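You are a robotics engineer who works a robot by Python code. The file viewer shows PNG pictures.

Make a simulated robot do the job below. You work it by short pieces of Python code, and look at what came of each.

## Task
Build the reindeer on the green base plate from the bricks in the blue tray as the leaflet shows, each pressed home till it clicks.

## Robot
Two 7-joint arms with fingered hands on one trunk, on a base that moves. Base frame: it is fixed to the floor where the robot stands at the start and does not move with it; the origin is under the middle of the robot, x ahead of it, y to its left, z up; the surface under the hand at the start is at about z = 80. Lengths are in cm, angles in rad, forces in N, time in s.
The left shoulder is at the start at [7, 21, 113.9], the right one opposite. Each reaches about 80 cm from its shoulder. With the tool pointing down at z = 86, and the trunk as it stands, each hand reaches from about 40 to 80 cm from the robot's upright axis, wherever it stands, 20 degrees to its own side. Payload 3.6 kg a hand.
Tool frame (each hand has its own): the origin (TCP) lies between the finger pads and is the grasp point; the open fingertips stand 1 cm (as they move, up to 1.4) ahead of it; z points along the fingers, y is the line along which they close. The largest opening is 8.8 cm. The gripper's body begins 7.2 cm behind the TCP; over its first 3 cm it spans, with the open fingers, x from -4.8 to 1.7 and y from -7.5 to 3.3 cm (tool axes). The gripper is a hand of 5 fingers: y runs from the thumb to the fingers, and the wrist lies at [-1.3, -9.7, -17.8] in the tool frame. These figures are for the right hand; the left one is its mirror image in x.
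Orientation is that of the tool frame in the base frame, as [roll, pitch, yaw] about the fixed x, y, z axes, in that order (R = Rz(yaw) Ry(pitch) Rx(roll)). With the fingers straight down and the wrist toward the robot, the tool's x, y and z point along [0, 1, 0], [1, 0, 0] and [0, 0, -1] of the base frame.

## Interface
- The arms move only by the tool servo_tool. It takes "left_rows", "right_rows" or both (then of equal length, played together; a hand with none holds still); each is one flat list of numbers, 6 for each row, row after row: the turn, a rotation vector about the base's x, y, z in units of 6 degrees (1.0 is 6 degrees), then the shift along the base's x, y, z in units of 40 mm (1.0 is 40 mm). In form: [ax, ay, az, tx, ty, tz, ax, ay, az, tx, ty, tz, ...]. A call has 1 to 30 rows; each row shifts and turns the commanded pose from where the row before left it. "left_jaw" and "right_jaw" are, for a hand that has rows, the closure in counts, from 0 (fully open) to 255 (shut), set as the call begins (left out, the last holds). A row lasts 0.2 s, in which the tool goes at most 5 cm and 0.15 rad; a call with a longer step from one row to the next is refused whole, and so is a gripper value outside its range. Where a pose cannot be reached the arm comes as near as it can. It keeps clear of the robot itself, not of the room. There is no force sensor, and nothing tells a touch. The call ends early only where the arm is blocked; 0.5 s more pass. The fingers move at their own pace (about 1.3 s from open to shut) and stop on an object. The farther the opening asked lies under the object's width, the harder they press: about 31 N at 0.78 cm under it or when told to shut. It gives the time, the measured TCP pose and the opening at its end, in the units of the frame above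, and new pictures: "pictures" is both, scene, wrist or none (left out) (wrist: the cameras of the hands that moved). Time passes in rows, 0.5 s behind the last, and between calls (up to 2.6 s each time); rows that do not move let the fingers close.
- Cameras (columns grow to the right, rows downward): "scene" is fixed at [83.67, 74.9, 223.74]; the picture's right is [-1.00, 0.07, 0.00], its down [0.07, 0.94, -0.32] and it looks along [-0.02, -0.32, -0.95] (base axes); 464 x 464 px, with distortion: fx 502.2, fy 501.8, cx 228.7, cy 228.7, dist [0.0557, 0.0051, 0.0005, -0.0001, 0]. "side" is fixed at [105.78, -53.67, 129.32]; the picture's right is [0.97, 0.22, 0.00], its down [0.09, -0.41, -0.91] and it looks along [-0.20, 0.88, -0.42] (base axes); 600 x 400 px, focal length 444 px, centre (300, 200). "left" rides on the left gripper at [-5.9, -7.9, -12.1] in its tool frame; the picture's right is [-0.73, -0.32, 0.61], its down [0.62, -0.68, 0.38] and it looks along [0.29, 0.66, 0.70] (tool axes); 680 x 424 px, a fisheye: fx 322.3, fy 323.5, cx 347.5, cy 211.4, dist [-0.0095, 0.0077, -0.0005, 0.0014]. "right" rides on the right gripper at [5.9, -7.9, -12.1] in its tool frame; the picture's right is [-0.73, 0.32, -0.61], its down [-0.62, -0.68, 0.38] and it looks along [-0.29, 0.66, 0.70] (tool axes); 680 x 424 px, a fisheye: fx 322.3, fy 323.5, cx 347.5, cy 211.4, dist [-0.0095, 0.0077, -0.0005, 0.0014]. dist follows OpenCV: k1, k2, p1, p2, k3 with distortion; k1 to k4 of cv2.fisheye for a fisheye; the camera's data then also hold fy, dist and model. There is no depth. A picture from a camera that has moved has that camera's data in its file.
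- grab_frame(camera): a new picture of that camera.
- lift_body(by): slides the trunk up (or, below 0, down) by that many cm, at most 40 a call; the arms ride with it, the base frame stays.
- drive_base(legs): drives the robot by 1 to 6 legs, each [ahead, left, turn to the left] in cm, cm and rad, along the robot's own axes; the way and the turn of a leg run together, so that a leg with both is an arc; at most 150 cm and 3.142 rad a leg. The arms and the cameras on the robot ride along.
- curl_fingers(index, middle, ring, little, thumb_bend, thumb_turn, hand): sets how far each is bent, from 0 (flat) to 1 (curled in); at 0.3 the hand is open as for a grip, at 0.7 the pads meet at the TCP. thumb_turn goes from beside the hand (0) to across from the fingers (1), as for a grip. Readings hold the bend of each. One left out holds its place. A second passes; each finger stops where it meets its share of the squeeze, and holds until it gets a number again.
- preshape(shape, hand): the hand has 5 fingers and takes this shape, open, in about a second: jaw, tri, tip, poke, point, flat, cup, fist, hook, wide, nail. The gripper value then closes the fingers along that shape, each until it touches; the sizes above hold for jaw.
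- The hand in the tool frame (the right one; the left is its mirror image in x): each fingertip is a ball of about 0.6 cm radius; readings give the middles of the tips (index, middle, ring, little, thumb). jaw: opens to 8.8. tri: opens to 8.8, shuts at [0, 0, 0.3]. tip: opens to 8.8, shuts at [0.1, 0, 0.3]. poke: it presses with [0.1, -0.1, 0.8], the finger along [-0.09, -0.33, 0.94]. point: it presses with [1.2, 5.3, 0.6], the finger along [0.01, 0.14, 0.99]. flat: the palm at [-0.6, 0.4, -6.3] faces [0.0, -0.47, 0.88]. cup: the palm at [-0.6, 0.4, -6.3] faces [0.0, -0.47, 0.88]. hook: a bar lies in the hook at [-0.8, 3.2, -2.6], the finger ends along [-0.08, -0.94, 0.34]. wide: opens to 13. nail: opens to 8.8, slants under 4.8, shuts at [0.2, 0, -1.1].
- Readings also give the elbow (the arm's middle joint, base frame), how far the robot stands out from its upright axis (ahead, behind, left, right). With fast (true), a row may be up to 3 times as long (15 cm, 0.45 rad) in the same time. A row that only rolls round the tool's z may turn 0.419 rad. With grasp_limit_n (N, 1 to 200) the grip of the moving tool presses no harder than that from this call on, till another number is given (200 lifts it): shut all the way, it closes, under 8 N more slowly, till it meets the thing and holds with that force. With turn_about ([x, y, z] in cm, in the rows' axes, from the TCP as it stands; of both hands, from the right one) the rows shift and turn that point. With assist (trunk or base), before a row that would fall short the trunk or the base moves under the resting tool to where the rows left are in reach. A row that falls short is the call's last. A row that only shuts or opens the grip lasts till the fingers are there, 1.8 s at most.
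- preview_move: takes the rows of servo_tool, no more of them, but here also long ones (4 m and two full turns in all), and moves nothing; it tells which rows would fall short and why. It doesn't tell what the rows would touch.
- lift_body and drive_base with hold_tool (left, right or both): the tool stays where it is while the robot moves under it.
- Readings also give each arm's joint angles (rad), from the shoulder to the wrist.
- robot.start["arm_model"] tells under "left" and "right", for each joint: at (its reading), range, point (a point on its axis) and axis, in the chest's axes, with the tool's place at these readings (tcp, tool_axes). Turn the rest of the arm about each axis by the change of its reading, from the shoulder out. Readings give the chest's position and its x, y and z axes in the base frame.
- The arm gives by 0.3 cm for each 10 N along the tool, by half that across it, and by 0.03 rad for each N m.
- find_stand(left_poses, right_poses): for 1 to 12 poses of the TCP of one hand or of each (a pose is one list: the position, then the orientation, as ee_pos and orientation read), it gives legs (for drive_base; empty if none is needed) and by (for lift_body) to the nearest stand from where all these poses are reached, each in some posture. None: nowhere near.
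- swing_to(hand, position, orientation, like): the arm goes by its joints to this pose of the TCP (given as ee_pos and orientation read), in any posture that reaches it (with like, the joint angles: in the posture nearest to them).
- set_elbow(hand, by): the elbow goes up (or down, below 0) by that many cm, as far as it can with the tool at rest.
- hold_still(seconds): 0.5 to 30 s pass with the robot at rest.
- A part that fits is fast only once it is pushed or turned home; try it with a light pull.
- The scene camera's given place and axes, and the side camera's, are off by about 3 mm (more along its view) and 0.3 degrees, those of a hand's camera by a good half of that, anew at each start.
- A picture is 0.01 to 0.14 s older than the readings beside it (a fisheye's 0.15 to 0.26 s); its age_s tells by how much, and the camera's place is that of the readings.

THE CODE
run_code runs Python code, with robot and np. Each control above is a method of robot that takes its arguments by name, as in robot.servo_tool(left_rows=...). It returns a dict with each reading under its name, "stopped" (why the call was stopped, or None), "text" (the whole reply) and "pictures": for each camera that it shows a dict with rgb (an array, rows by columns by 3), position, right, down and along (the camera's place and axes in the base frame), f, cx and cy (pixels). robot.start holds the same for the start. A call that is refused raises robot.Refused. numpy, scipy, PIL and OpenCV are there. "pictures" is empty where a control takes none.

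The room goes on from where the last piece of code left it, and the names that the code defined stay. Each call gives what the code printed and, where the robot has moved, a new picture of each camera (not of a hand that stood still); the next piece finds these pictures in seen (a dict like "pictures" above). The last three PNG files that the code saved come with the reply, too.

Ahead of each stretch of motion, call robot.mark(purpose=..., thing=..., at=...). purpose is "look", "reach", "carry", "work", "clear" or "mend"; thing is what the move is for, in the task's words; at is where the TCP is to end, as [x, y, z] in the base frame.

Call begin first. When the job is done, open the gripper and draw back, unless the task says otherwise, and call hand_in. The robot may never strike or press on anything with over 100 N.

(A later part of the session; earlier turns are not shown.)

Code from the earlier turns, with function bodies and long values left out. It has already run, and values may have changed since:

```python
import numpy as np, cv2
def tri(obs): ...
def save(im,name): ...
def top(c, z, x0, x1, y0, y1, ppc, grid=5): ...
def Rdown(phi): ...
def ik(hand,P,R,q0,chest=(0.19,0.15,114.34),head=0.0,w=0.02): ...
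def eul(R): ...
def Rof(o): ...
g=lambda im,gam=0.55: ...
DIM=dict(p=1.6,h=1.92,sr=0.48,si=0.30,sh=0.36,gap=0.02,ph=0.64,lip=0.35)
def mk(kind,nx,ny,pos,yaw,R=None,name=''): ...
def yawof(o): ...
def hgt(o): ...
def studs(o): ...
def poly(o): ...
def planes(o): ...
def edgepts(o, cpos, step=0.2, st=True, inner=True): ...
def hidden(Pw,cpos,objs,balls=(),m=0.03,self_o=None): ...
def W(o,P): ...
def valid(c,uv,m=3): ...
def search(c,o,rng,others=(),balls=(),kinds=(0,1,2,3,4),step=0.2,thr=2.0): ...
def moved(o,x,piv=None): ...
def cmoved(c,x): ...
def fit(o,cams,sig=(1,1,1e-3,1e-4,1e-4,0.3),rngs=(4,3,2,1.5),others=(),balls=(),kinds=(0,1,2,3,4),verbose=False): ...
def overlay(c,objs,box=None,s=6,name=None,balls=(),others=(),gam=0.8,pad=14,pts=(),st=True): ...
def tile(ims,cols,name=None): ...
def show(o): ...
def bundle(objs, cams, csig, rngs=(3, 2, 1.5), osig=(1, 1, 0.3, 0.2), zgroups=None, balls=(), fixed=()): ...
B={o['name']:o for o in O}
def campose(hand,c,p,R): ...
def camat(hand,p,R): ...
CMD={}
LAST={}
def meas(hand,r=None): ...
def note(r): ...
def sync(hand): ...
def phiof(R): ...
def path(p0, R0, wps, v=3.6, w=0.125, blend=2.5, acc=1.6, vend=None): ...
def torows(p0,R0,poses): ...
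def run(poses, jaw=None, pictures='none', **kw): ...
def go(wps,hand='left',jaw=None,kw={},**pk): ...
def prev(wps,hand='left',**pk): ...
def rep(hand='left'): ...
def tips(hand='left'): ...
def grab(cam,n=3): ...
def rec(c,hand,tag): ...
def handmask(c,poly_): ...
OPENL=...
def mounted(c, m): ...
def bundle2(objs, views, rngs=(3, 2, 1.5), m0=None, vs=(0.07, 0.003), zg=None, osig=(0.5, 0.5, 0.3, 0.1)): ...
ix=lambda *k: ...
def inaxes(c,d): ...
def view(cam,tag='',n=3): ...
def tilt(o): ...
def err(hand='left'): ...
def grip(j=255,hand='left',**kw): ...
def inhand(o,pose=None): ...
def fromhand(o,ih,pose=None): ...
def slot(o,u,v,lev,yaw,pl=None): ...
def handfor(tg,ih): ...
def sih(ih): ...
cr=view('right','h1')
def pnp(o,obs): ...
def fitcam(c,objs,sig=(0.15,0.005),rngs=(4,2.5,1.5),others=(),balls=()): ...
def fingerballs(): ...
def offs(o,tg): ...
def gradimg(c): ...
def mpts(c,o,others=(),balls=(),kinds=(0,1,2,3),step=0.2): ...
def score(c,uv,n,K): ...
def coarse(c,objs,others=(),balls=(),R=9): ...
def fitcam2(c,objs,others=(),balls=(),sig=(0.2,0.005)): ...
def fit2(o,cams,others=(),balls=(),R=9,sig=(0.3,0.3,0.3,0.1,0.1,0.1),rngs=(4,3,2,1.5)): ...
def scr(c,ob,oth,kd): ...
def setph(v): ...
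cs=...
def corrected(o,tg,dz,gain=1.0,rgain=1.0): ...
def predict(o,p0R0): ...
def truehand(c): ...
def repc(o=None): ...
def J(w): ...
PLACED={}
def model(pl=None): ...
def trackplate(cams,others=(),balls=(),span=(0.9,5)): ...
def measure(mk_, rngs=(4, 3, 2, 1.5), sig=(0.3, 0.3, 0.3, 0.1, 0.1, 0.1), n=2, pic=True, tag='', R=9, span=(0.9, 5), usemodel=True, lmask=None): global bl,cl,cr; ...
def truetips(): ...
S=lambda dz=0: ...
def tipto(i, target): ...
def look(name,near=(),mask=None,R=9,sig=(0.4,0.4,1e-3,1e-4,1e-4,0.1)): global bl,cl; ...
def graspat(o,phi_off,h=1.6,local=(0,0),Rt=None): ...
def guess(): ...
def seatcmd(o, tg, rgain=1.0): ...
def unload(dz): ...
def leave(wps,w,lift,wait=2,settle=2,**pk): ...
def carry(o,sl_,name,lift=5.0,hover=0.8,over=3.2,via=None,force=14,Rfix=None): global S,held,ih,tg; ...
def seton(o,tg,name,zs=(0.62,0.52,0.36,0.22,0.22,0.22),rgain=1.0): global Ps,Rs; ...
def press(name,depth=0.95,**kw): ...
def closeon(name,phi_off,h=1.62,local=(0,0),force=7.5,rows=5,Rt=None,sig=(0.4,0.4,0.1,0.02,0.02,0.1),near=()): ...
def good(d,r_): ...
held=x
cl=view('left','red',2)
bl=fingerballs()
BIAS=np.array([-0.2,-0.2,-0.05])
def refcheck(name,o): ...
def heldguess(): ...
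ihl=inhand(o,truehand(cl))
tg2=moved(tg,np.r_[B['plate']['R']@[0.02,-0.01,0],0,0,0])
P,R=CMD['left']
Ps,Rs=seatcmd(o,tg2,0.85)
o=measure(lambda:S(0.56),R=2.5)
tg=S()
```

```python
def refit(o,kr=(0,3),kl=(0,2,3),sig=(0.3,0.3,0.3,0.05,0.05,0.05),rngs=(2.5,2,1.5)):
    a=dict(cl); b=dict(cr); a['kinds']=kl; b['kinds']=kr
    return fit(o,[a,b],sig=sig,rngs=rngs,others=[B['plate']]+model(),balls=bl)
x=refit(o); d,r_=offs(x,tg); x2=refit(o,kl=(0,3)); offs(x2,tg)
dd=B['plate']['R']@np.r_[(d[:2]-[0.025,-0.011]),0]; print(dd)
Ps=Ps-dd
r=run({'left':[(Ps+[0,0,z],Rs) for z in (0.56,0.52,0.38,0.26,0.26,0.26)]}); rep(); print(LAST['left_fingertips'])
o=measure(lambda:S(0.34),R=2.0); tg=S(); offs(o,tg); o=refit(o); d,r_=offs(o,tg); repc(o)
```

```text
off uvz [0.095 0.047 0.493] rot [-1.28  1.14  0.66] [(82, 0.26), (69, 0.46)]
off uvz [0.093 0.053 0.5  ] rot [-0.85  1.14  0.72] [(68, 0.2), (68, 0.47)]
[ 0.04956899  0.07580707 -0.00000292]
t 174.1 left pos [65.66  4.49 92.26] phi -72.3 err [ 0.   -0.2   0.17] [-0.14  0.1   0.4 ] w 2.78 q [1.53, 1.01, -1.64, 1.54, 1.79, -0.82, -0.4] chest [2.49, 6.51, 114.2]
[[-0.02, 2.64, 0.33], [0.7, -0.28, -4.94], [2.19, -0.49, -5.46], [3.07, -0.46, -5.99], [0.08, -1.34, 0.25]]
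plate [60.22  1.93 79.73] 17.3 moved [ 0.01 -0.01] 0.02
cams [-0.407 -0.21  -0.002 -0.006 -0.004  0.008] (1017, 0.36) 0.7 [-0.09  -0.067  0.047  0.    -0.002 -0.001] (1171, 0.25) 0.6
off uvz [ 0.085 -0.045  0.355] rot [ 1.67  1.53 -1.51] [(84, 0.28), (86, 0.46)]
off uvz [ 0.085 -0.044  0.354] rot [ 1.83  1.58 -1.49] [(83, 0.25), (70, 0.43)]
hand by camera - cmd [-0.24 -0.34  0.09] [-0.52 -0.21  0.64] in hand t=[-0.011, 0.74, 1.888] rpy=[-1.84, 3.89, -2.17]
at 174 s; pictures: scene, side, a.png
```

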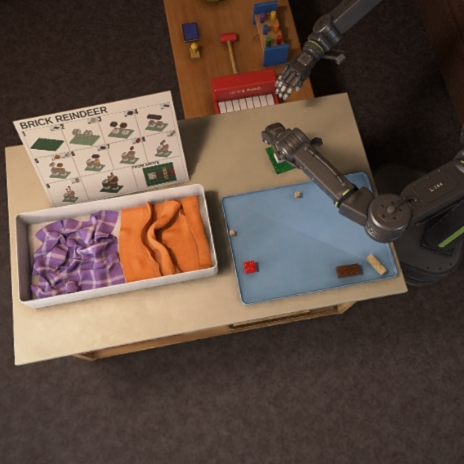

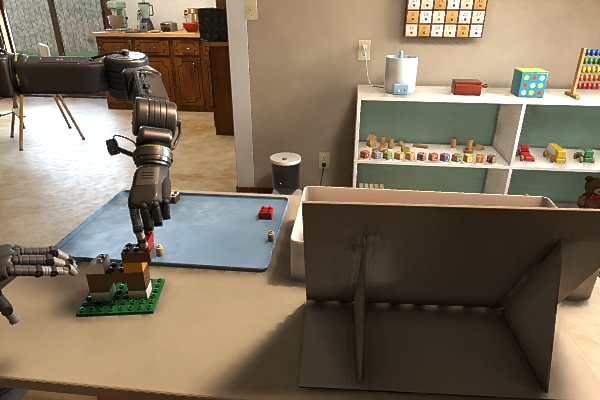

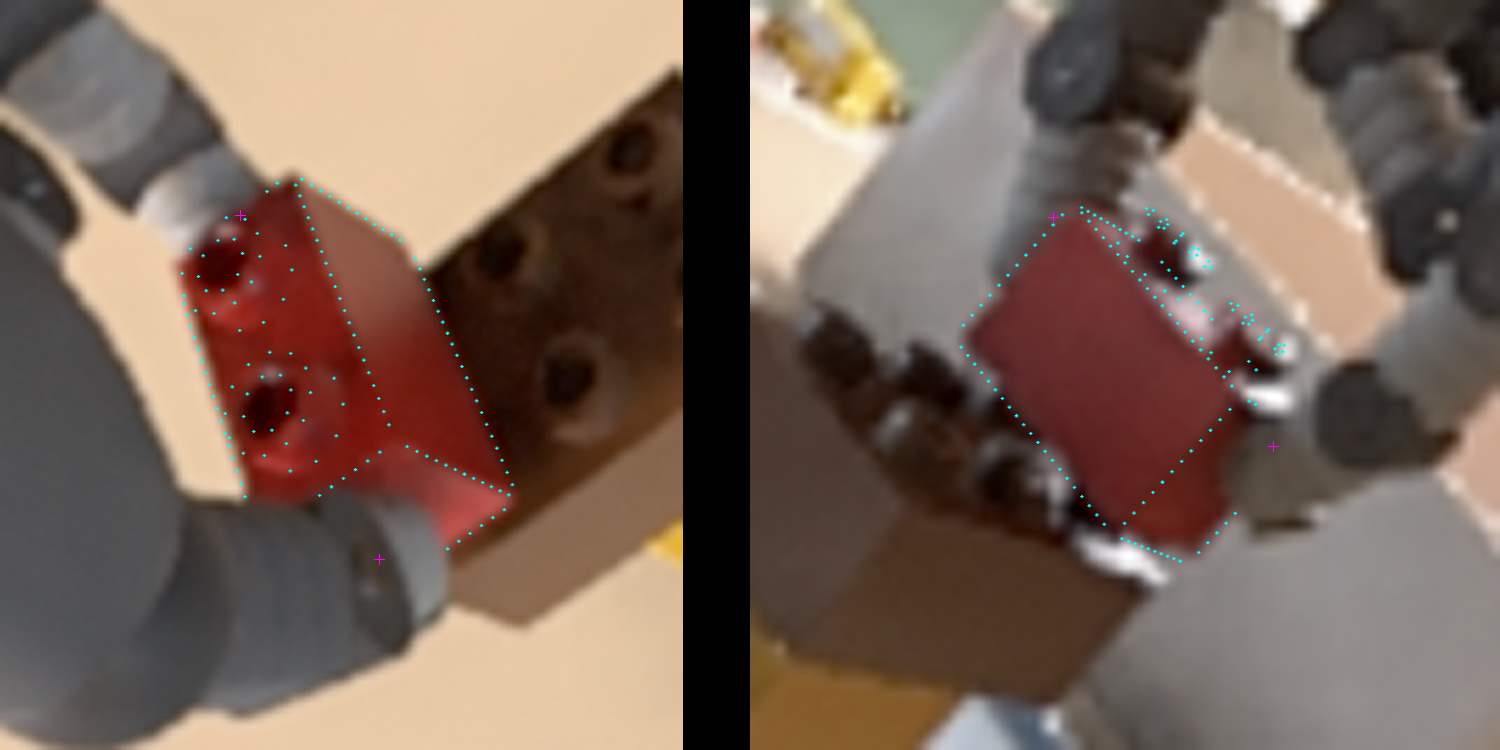

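```python
Ps=Ps+B['plate']['R']@np.array([-0.07,0.02,0])
robot.mark(purpose='work',thing='red 1x2 brick',at=Ps.tolist())
r=run({'left':[(Ps+[0,0,z],Rs) for z in (0.28,0.2,0.05,0.05,0.05)]}); rep(); print(LAST['left_fingertips'])
o=measure(lambda:S(0.32),R=2.0); tg=S(); o=refit(o); d,r_=offs(o,tg); repc(o)
```

```text
t 175.2 left pos [65.44  4.53 92.07] phi -72.4 err [-0.14 -0.16  0.19] [-0.27 -0.07  0.29] w 2.78 q [1.52, 1.01, -1.64, 1.55, 1.79, -0.82, -0.4] chest [2.47, 6.51, 114.2]
[[-0.02, 2.64, 0.33], [0.7, -0.28, -4.94], [2.19, -0.49, -5.46], [3.07, -0.46, -5.99], [0.02, -1.27, 0.3]]
plate [60.25  1.89 79.73] 16.88 moved [ 0.02 -0.04] -0.42
cams [-0.377 -0.149  0.004 -0.004 -0.004  0.007] (1021, 0.37) 0.7 [-0.071 -0.054  0.015  0.001 -0.002 -0.001] (1187, 0.24) 0.6
off uvz [0.027 0.019 0.253] rot [0.34 1.18 0.49] [(81, 0.25), (63, 0.35)]
hand by camera - cmd [-0.21 -0.34  0.14] [-0.58 -0.28  0.62] in hand t=[-0.016, 0.777, 1.825] rpy=[-1.41, 2.51, -0.56]
at 175 s; pictures: scene, side, a.png
```

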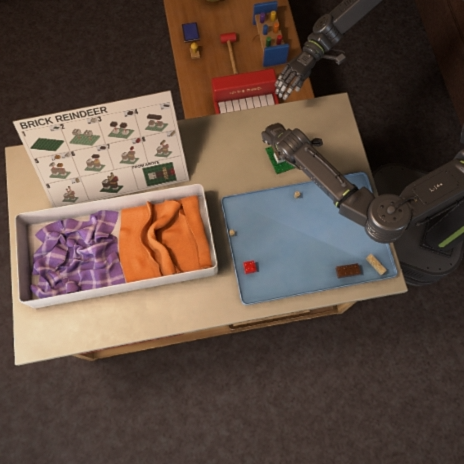

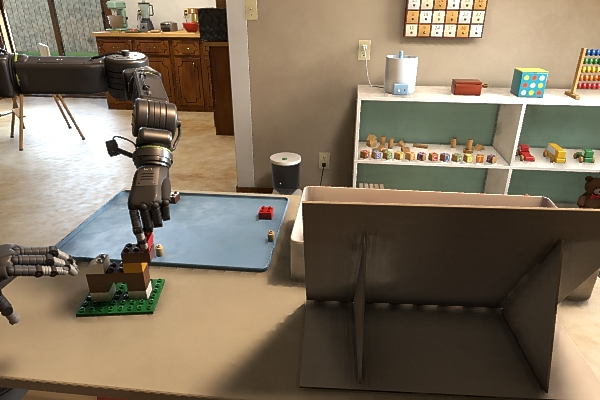

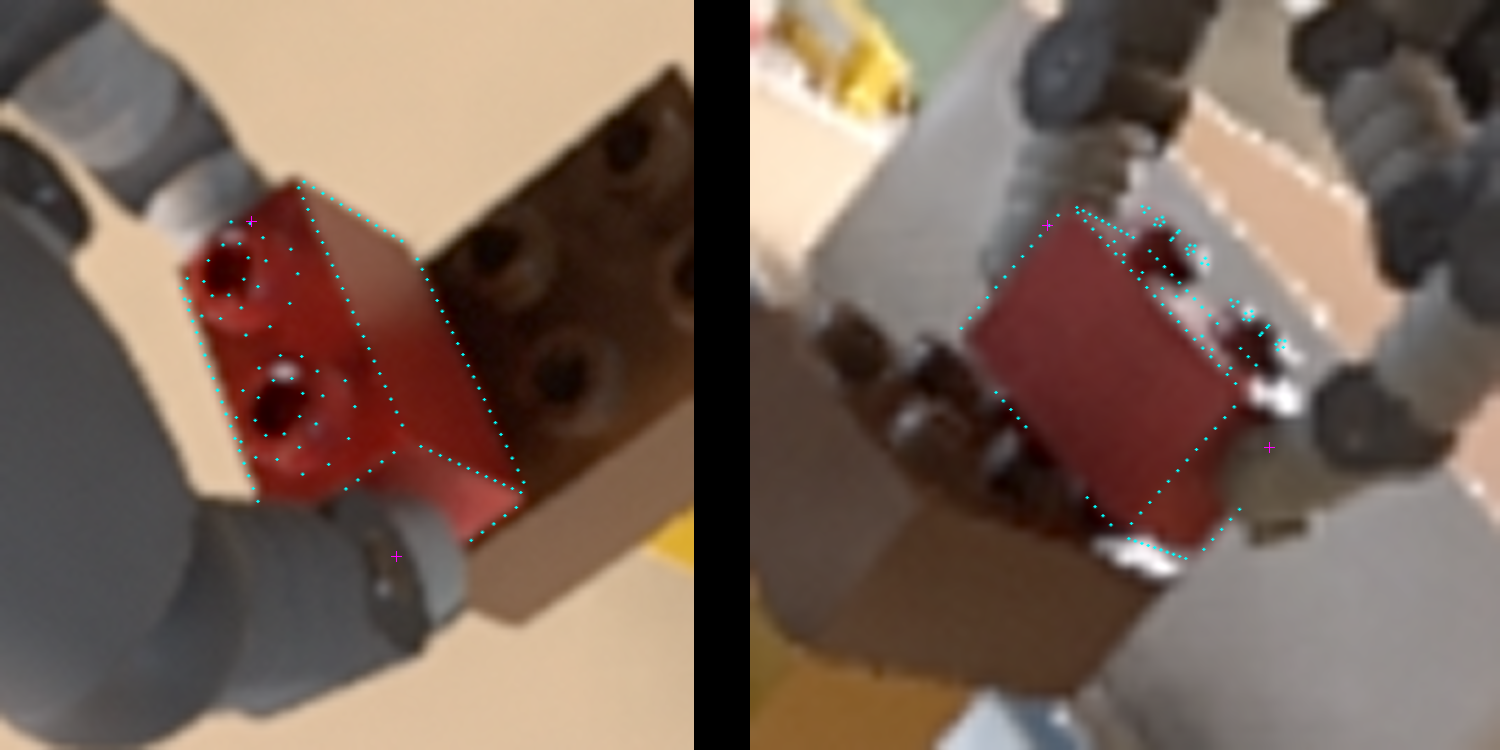

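```python
press('red 1x2 brick',0.6,jaw={'left':255},grasp_limit_n=9)
o=measure(lambda:S(0.08),R=2.5); tg=S(); o=refit(o); d,r_=offs(o,tg); repc(o); refcheck('b3',o)
```

```text
t 176.3 left pos [65.63  4.54 91.69] phi -72.4 err [ 0.05 -0.15  0.46] [-0.45 -0.24  0.29] w 2.89 q [1.51, 1.01, -1.64, 1.54, 1.79, -0.8, -0.4] chest [2.39, 6.56, 114.21]
[[0.01, 2.62, 0.28], [0.7, -0.28, -4.94], [2.19, -0.49, -5.46], [3.07, -0.46, -5.99], [-0.07, -1.32, 0.14]]
plate [60.31  2.1  79.73] 16.8 moved [0.06 0.21] -0.08
cams [-0.201 -0.026  0.029 -0.005 -0.002  0.005] (1042, 0.39) 0.71 [-0.03  -0.012 -0.117  0.002 -0.002 -0.001] (1179, 0.23) 0.61
off uvz [ 0.027  0.024 -0.052] rot [0.81 0.62 0.37] [(74, 0.25), (44, 0.34)]
hand by camera - cmd [-0.1  -0.13  0.38] [-0.7  -0.41  0.57] in hand t=[-0.062, 0.766, 1.727] rpy=[-0.94, 3.12, -0.72]
ref b3 off uvz [ 0.023 -0.01   0.005] rot [-0.02 -0.   -0.01] [(130, 0.25), (137, 0.27)]
at 176 s; pictures: scene, left, side, a.png
```

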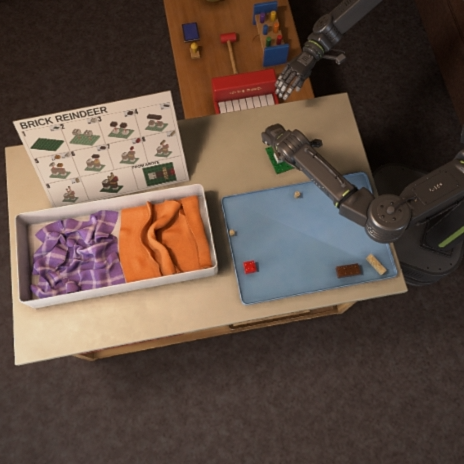

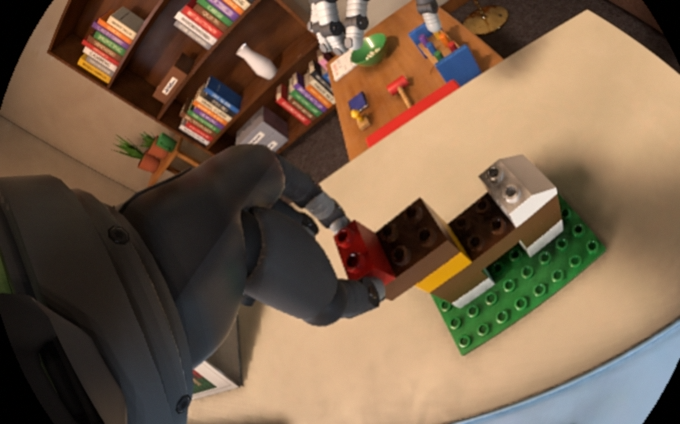

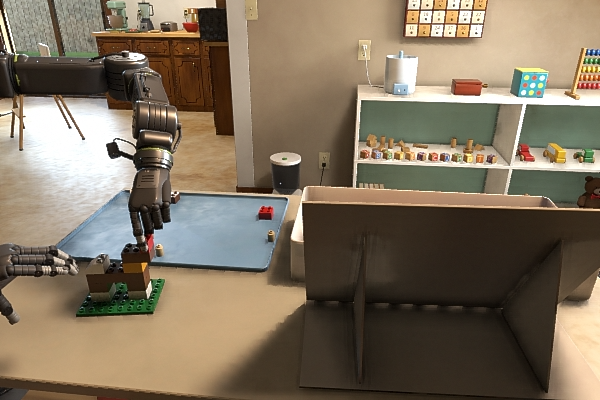

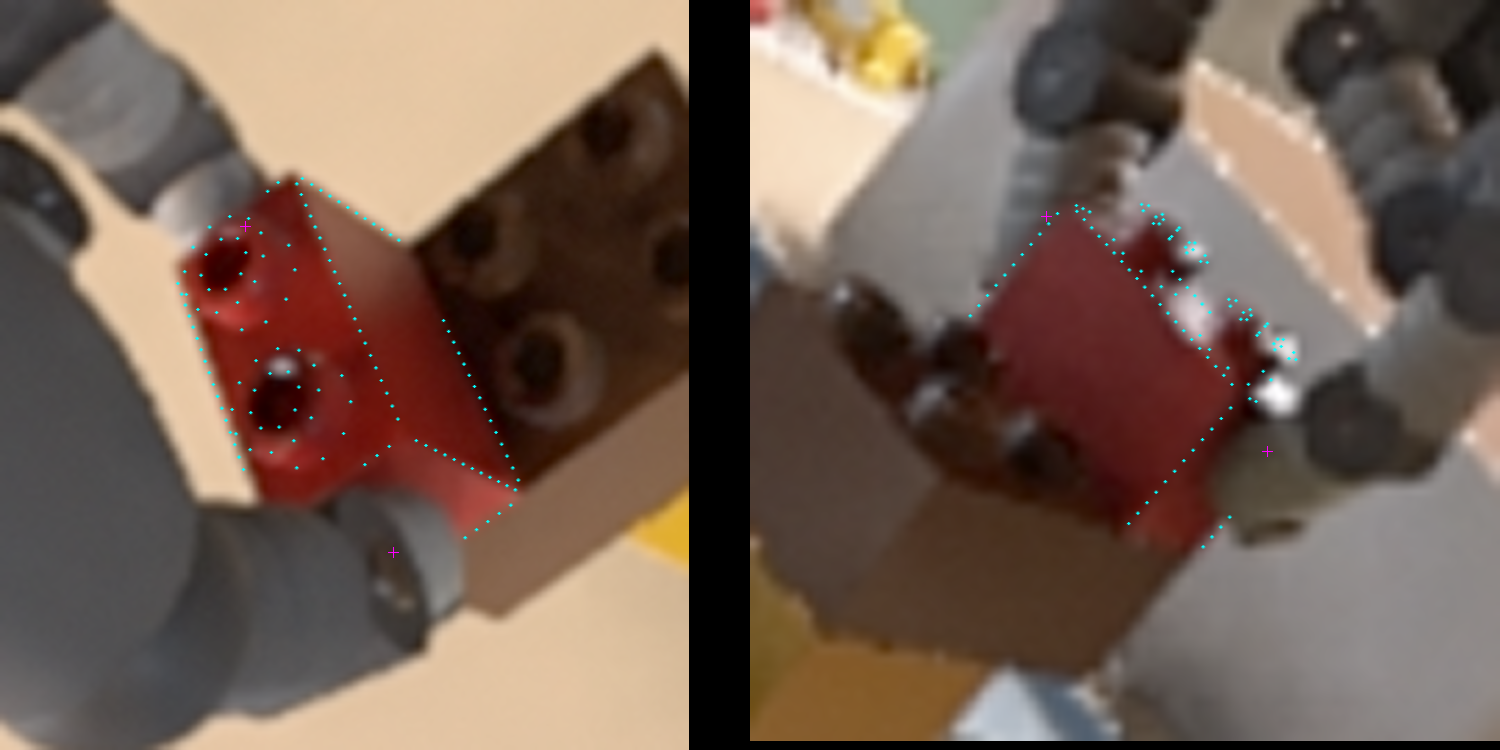

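```python
PLACED['red']=(held,5.6,0,5,-90)
o=B['tan']; Rg=Rdown(yawof(o)); Pg=np.r_[o['t'][:2]+[0.02,0.08],81.75]
robot.mark(purpose='clear',thing='red 1x2 brick',at=(CMD['left'][0]+[0,0,4]).tolist())
unload(0.5)
robot.mark(purpose='reach',thing='tan 1x4 brick',at=Pg.tolist())
leave([(Pg+[0,0,8],Rg),(Pg+[0,0,1.9],Rg)],7.5,4.4)
o=look('tan',sig=(0.4,0.4,0.12,1e-4,1e-4,0.1),mask=handmask(dict(rgb=cl['rgb']),OPENL)['mask']); print(sih(inhand(o,truehand(cl))))
save(top(cl,80.9,32,46,34,48,55,grid=1),'b.png')
```

```text
t 182.7 left pos [39.49 39.98 83.7 ] phi -55.6 err [-0.01 -0.07  0.05] [-0.01 -0.15 -0.18] w 7.9 q [1.6, 2.4, -2.05, 2.14, 1.9, -0.78, -1.09] chest [2.35, 6.63, 114.8]
[[0.06, 4.38, 0.4], [0.75, -0.33, -4.0], [2.1, -0.57, -4.72], [3.03, -0.68, -5.18], [0.08, -4.52, 0.28]]
tan t=[39.563, 39.782, 79.988] rpy=[0.0, 0.0, -55.13] [(149, 0.18)] was [39.48 39.97 80.12] -55.4
in hand t=[-0.064, 0.078, 3.672] rpy=[-0.23, 0.12, 0.48]
at 183 s; pictures: scene, left, side, a.png, b.png
```

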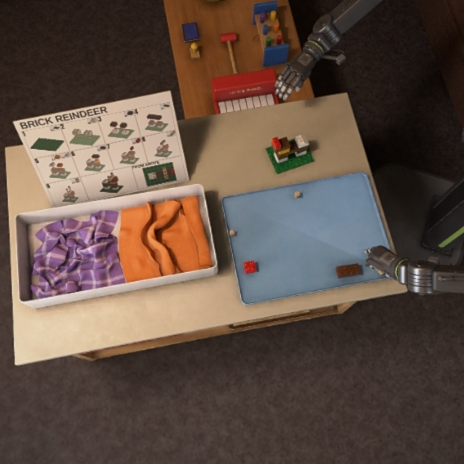

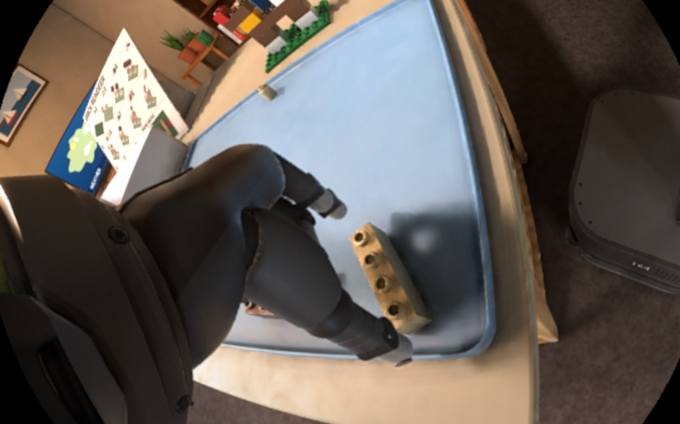

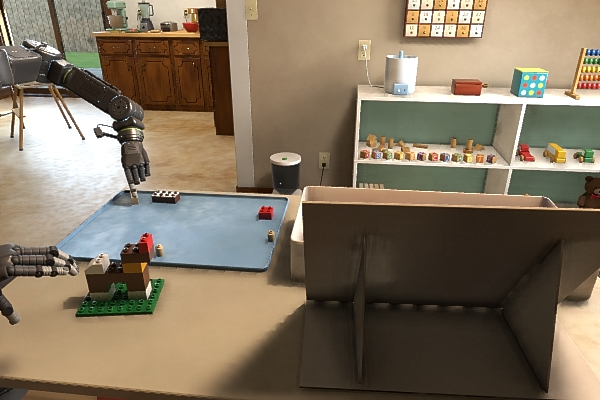

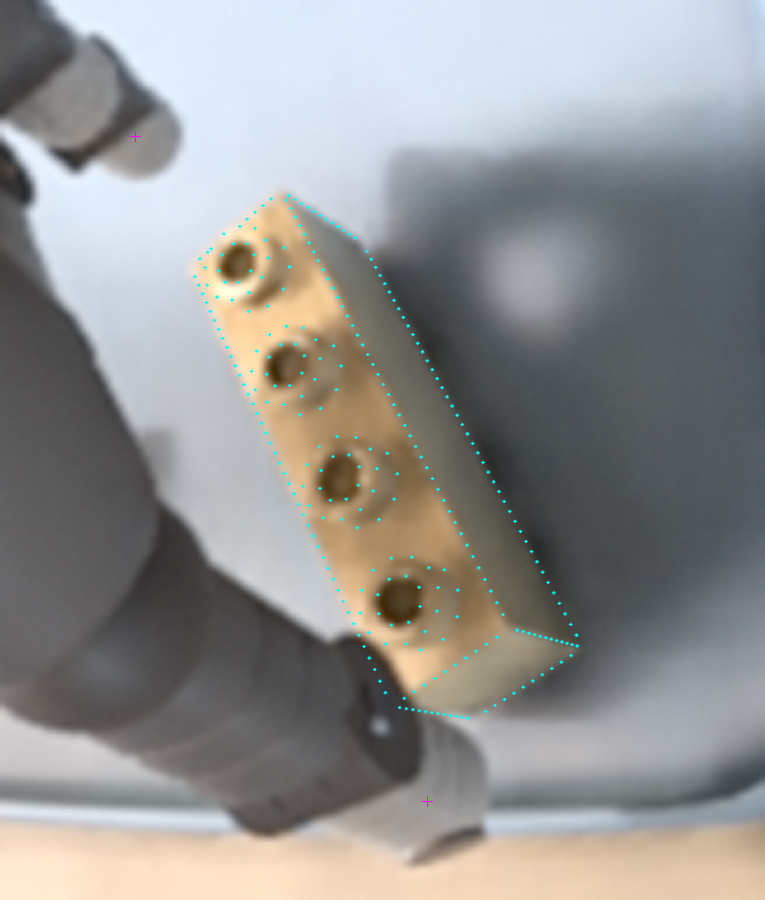

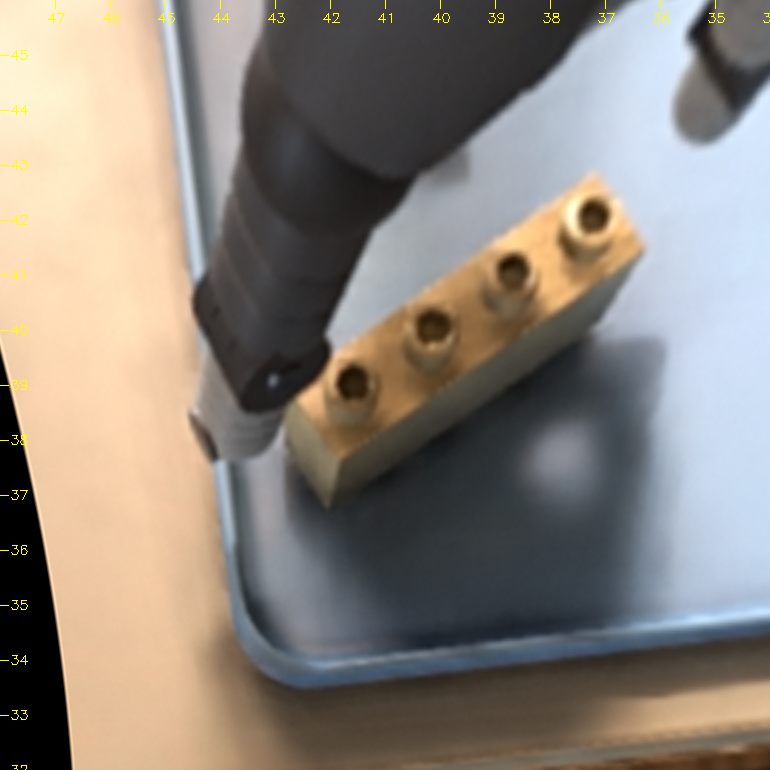

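```python
import inspect
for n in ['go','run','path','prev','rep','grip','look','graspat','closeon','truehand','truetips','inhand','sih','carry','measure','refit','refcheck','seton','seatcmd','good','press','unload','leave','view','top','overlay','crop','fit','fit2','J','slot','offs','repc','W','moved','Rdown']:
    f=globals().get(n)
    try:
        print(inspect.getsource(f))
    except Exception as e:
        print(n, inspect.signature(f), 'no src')
print(o); print(CMD['left']); print(DIM.keys())
```

```text
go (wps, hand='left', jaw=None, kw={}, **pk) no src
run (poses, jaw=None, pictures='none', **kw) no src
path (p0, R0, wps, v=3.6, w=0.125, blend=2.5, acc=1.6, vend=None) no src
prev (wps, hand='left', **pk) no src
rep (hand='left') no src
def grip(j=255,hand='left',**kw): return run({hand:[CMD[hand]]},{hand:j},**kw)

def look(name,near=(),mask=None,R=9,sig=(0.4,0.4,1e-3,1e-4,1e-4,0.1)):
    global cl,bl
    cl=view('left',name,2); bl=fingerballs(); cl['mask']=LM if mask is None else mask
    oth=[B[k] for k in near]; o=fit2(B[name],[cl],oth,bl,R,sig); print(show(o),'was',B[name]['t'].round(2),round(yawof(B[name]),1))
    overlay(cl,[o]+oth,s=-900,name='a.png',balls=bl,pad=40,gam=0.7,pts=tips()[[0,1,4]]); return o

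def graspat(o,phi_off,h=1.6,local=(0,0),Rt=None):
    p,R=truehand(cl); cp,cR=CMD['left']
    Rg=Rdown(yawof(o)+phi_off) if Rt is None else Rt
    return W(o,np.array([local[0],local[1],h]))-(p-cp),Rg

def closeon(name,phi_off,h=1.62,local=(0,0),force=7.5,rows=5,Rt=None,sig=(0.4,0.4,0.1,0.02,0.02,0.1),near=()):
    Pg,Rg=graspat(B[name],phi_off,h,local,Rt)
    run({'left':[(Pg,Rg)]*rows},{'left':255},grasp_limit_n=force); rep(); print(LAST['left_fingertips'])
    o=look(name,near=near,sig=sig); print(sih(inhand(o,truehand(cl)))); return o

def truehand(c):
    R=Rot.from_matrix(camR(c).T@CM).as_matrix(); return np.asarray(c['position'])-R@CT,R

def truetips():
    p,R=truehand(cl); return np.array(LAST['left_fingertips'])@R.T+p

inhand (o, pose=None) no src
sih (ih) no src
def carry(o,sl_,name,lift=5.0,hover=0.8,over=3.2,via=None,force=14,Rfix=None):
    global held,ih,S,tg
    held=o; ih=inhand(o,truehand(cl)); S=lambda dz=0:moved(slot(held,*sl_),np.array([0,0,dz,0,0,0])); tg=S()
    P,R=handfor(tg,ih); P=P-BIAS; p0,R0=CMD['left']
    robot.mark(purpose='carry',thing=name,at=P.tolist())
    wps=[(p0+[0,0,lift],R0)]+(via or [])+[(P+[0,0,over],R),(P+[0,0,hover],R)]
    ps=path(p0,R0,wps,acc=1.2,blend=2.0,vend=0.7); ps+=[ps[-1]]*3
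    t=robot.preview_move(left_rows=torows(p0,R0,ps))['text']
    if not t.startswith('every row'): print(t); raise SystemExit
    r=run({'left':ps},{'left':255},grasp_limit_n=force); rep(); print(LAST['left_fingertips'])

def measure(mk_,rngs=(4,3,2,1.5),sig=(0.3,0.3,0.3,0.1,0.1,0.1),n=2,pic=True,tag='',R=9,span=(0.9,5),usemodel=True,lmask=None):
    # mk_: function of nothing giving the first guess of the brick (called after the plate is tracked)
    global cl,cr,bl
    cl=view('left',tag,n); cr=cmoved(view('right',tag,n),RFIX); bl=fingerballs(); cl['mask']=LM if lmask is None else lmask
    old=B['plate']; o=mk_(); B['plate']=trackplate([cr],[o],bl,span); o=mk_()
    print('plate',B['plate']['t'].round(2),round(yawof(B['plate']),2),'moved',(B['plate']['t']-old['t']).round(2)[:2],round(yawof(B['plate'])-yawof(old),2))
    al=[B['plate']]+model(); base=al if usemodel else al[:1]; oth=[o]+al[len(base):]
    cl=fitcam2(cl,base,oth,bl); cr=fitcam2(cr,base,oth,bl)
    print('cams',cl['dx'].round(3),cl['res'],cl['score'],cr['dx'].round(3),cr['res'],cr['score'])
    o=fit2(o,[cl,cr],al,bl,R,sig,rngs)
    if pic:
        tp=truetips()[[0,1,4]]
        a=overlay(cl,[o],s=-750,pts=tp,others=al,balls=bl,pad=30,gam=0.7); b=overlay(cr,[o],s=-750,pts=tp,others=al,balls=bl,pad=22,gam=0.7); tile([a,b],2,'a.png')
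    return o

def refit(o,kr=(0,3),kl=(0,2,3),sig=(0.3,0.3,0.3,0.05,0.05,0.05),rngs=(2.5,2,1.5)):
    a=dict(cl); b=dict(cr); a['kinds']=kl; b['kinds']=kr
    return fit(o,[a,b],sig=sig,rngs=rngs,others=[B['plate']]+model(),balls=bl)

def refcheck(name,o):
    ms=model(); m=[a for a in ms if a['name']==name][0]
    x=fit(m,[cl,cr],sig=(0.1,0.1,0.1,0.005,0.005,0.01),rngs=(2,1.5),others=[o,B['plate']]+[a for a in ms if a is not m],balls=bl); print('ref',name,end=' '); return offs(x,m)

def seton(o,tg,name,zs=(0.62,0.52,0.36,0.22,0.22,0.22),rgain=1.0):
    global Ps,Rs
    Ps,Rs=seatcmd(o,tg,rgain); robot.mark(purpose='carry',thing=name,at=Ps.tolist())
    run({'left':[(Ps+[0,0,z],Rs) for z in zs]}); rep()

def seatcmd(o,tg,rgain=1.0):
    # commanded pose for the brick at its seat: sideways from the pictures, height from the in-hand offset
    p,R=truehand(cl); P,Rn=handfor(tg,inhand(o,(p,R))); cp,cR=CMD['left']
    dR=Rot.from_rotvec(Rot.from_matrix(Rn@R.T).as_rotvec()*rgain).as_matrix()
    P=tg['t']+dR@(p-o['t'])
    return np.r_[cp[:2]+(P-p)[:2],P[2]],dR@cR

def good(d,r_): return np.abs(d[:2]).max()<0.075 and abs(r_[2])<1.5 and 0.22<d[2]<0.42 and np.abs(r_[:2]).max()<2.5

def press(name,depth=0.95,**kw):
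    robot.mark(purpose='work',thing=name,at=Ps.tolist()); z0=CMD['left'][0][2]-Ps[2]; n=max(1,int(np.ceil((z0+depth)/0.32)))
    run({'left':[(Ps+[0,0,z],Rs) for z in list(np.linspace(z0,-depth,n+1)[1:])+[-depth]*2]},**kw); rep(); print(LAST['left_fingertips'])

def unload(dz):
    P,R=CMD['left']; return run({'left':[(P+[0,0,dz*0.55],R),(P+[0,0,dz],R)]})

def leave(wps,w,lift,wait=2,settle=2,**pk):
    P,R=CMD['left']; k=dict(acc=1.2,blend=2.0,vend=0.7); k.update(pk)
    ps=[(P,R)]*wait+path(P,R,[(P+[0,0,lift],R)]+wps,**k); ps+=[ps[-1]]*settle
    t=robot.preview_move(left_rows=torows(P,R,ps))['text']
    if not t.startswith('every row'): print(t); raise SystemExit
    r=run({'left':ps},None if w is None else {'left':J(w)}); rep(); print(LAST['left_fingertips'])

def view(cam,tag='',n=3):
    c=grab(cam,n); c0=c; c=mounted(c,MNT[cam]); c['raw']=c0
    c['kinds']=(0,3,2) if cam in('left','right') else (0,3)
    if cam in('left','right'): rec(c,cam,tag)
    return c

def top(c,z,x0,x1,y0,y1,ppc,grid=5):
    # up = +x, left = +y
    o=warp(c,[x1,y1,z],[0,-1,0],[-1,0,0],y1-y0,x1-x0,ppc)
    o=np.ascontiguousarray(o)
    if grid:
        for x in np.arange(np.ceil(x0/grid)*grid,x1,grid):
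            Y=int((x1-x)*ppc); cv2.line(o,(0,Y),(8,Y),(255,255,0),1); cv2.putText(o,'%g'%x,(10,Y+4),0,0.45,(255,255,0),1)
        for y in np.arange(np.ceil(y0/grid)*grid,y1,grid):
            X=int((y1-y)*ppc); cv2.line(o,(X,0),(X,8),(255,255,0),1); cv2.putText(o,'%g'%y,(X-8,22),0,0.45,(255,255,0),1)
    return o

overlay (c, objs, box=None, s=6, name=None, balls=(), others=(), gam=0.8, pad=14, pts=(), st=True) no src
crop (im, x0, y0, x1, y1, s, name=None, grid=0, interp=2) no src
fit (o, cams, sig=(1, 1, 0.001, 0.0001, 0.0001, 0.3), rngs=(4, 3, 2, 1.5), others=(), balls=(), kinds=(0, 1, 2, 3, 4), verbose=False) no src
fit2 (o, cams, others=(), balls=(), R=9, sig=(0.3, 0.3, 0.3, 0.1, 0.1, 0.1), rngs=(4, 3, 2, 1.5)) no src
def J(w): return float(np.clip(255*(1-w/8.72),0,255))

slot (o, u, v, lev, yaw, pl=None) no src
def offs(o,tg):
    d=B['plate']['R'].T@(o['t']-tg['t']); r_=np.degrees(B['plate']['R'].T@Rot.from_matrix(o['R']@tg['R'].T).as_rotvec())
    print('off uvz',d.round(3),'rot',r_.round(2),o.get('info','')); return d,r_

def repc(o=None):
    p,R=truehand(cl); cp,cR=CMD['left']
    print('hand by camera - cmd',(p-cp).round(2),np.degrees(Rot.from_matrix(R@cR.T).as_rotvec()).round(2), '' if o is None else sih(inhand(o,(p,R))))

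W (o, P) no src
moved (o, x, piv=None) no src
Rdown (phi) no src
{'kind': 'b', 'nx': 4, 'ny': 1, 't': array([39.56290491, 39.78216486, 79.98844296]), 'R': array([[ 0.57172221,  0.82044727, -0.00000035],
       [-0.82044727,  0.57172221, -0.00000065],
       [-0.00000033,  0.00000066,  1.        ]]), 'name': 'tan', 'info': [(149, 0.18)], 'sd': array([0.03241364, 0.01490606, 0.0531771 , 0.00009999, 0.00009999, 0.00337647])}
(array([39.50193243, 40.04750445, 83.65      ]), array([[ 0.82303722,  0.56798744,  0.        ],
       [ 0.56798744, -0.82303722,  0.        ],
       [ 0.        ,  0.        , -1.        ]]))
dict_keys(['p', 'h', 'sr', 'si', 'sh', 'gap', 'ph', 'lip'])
at 183 s; pictures: none, as the robot has not moved
```

```python
B['tan']=o
c=view('left','tanchk',2); print(c.keys())
from PIL import Image
Image.fromarray(c['rgb']).resize((1360,848),Image.LANCZOS).save('a.png')
cs=view('scene','',3)
Image.fromarray(top(cs,80.9,30,90,8,52,18)).save('b.png')
print(DIM); print(BIAS); print(truehand(cl)); print(truetips()); print(LAST['left_fingertips']); print({k:v for k,v in LAST.items() if k not in('pictures','text')})
print(robot.start.keys())
```

```text
dict_keys(['position', 'right', 'down', 'along', 'f', 'cx', 'cy', 'fy', 'dist', 'model', 'age_s', 'rgb', 'raw', 'kinds', 'tag', 'hand', 'pose', 'tips', 'q'])
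Traceback (most recent call last):
  File "code98", line 4, in <module>
    Image.fromarray(c['rgb']).resize((1360,848),Image.LANCZOS).save('a.png')
    ~~~~~~~~~~~~~~~^^^^^^^^^^
TypeError: Cannot handle this data type: (1, 1, 3), <f4
at 183 s; pictures: none, as the robot has not moved
```

```python
u8=lambda a:np.clip(a,0,255).astype(np.uint8)
print(c['rgb'].max())
Image.fromarray(u8(c['rgb'])).resize((1360,848),Image.LANCZOS).save('a.png')
cs=view('scene','',3)
Image.fromarray(u8(top(cs,80.9,30,90,8,52,18))).save('b.png')
print(DIM); print(BIAS); print(truehand(cl)); print(truetips()); print(LAST['left_fingertips']); print({k:v for k,v in LAST.items() if k not in('pictures','text')})
print(robot.start.keys())
```

```text
255.0
{'p': 1.6, 'h': 1.92, 'sr': 0.47, 'si': 0.265, 'sh': 0.45, 'gap': 0.02, 'ph': 0.64, 'lip': 0.64}
[-0.2  -0.2  -0.05]
(array([39.55509478, 39.88061418, 83.66024999]), array([[ 0.82521053,  0.56480723,  0.00451378],
       [ 0.56481056, -0.82522036,  0.00062094],
       [ 0.00407558,  0.00203702, -0.99998962]]))
[[42.08026858 36.300286   83.26942084]
 [39.96956117 40.57406105 87.66259293]
 [40.94479173 41.53416112 88.3875986 ]
 [41.64803239 42.14992355 88.85116004]
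 [37.06944681 43.65596892 83.37137159]]
[[0.06, 4.38, 0.4], [0.75, -0.33, -4.0], [2.1, -0.57, -4.72], [3.03, -0.68, -5.18], [0.08, -4.52, 0.28]]
{'stopped': None, 'time': 182.7, 'left_ee_pos': [39.49, 39.98, 83.7], 'left_orientation': [3.14, -0.002, 0.601], 'left_width': 7.9, 'left_shape': 'tip', 'left_bend': [0.34, 0.93, 0.95, 0.96, 0.34, 0.98], 'left_fingertips': [[0.06, 4.38, 0.4], [0.75, -0.33, -4.0], [2.1, -0.57, -4.72], [3.03, -0.68, -5.18], [0.08, -4.52, 0.28]], 'left_joint angles': [1.599, 2.402, -2.051, 2.142, 1.899, -0.784, -1.087], 'left_elbow': [7.94, 52.04, 112.53], 'right_ee_pos': [59.47, -12.56, 92.09], 'right_orientation': [2.529, -0.001, 2.394], 'right_width': 8.76, 'right_shape': 'jaw', 'right_bend': [0.3, 0.3, 0.3, 0.3, 0.3, 0.97], 'right_fingertips': [[0.54, 4.9, 0.17], [-0.94, 4.98, 0.25], [-2.28, 4.96, 0.02], [-3.53, 4.76, -1.66], [-0.01, -5.0, 0.09]], 'right_joint angles': [1.723, 0.262, -2.34, 1.278, -2.15, -0.503, -2.346], 'right_elbow': [24.4, -33.32, 117.04], 'trunk travel left (down, up)': [-67.5, 26.5], 'robot x, y, heading': [2.15, 6.61, -0.435], 'stands out': [65.4, 26.7, 57.8, 34.6], 'chest position': [2.35, 6.63, 114.8], 'chest axes': [[0.9071, -0.4209, -0.0016], [0.4209, 0.9071, -0.0014], [0.0021, 0.0005, 1.0]], 'arm_model': {'left': {'at': [0.12113, 1.62647, 0.26372, 2.15147, 1.46451, -1.32523, 0.61575], 'range': [[-1.15192, 2.96706], [-0.40143, 2.56563], [-2.56563, 2.56563], [0.03491, 2.51327], [-2.86234, 2.86234], [-1.41372, 1.41372], [-3.00197, 3.00197]], 'point': [[6.72, 14.11, -0.35], [6.72, 20.9, -0.35], [6.66, 30.09, 0.17], [9.21, 51.49, 2.48], [17.92, 48.67, 5.87], [33.32, 37.58, 11.51], [36.65, 37.59, 7.13]], 'axis': [[0.0, -1.0, -0.0011], [0.9924, -0.0001, 0.1233], [0.0069, -0.9984, -0.0564], [0.3775, 0.0548, -0.9244], [-0.778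, 0.5602, -0.2845], [-0.4594, -0.816, -0.3508], [-0.6049, -0.0017, 0.7963]], 'slides': [False, False, False, False, False, False, False], 'tcp': [43.08, 36.35, -6.24], 'tool_axes': [[-0.0007, 1.0, 0.0017], [1.0, 0.0007, 0.0039], [0.0039, 0.0017, -1.0]]}, 'right': {'at': [1.85581, 0.49847, -1.61617, 1.72613, -1.92265, 1.40918, -1.87745], 'range': [[-1.15192, 2.96706], [-0.40143, 2.56563], [-2.56563, 2.56563], [0.03491, 2.51327], [-2.86234, 2.86234], [-1.41372, 1.41372], [-3.00197, 3.00197]], 'point': [[6.72, -14.36, -0.38], [6.72, -21.16, -0.39], [14.47, -25.56, 1.89], [33.93, -33.28, 7.5], [39.68, -25.49, 8.76], [46.31, -6.86, 9.81], [49.64, -6.85, 5.43]], 'axis': [[0.0, -1.0, -0.0011], [0.2836, 0.0011, -0.959], [0.8423, -0.4783, 0.2485], [-0.2625, 0.0388, 0.9642], [0.3348, 0.9408, 0.0533], [-0.7592, 0.3028, -0.5762], [0.6048, 0.001, -0.7963]], 'slides': [False, False, False, False, False, False, False], 'tcp': [56.07, -5.58, -7.93], 'tool_axes': [[0.0002, 1.0, 0.0014], [1.0, -0.0002, 0.0038], [0.0038, 0.0014, -1.0]]}}, "left joints allow a turn about the tool's z of": [3.84, -0.349], "right joints allow a turn about the tool's z of": [0.349, -1.047]}
dict_keys(['stopped', 'text', 'time', 'left_ee_pos', 'left_orientation', 'left_width', 'left_shape', 'left_bend', 'left_fingertips', 'left_joint angles', 'left_elbow', 'right_ee_pos', 'right_orientation', 'right_width', 'right_shape', 'right_bend', 'right_fingertips', 'right_joint angles', 'right_elbow', 'trunk travel left (down, up)', 'robot x, y, heading', 'stands out', 'chest position', 'chest axes', 'pictures', 'arm_model'])
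at 183 s; pictures: a.png, b.png
```

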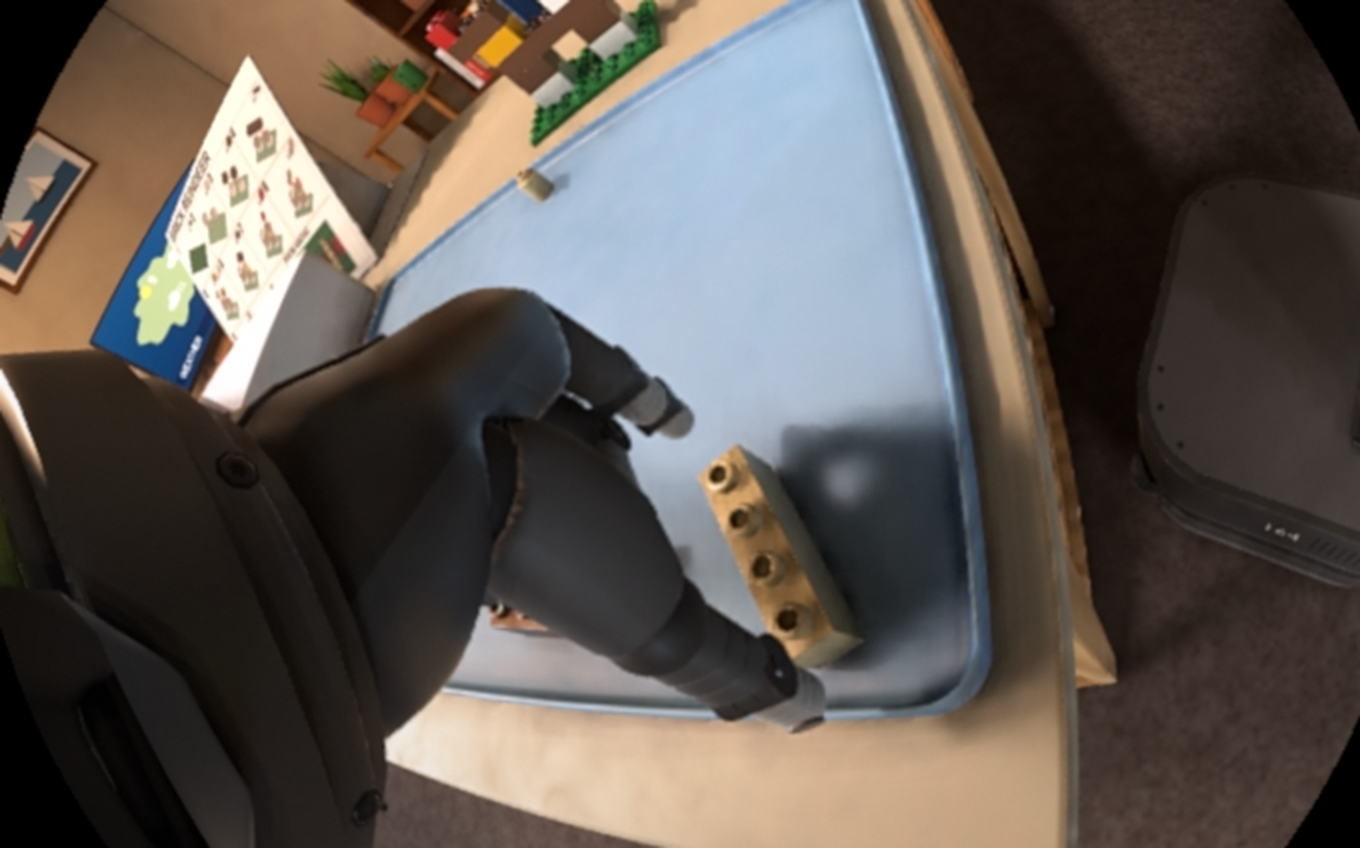

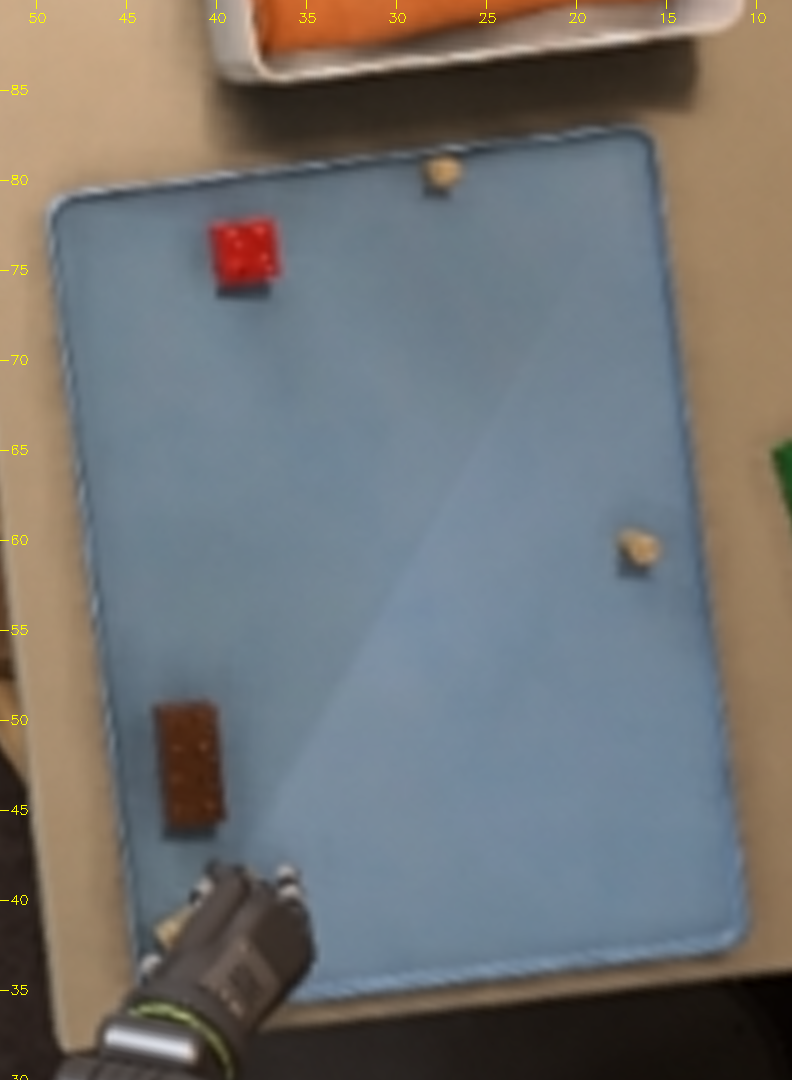

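```python
Pg,Rg=graspat(B['tan'],0,1.7,(0.22,0))
print(Pg,CMD['left'][0])
robot.mark(purpose='reach',thing='tan 1x4 brick',at=Pg.tolist())
run({'left':[(Pg+[0,0,z],Rg) for z in (1.75,1.5,1.25,1.1,1.1,1.1,1.1)]},{'left':J(7.25)}); rep(); print(LAST['left_fingertips'],LAST['left_width'])
o=look('tan'); print(sih(inhand(o,truehand(cl))))
tt=truetips()[[0,4]]; print(tt); print('tips in brick frame',((tt-o['t'])@o['R']).round(2))
```

```text
[39.63552086 39.76855563 81.6781929 ] [39.50193243 40.04750445 83.65      ]
t 184.7 left pos [39.69 39.58 82.96] phi -55.2 err [ 0.05 -0.19  0.18] [ 0.07 -0.16 -0.03] w 7.13 q [1.61, 2.38, -2.08, 2.14, 1.88, -0.75, -1.07] chest [2.34, 6.63, 114.8]
[[-0.1, 3.48, 0.58], [0.77, -0.27, -4.9], [2.13, -0.53, -5.46], [3.1, -0.52, -5.92], [-0.04, -3.77, 0.41]] 7.13
tan t=[39.757, 39.505, 79.988] rpy=[0.0, 0.0, -54.87] [(144, 0.2)] was [39.56 39.78 79.99] -55.1
in hand t=[0.015, 0.081, 2.818] rpy=[-0.17, 0.13, 0.19]
[[41.60101569 36.65271863 82.23396866]
 [37.49659883 42.62977481 82.387467  ]]
tips in brick frame [[ 3.39 -0.13  2.25]
 [-3.86 -0.05  2.4 ]]
at 185 s; pictures: scene, left, side, a.png
```

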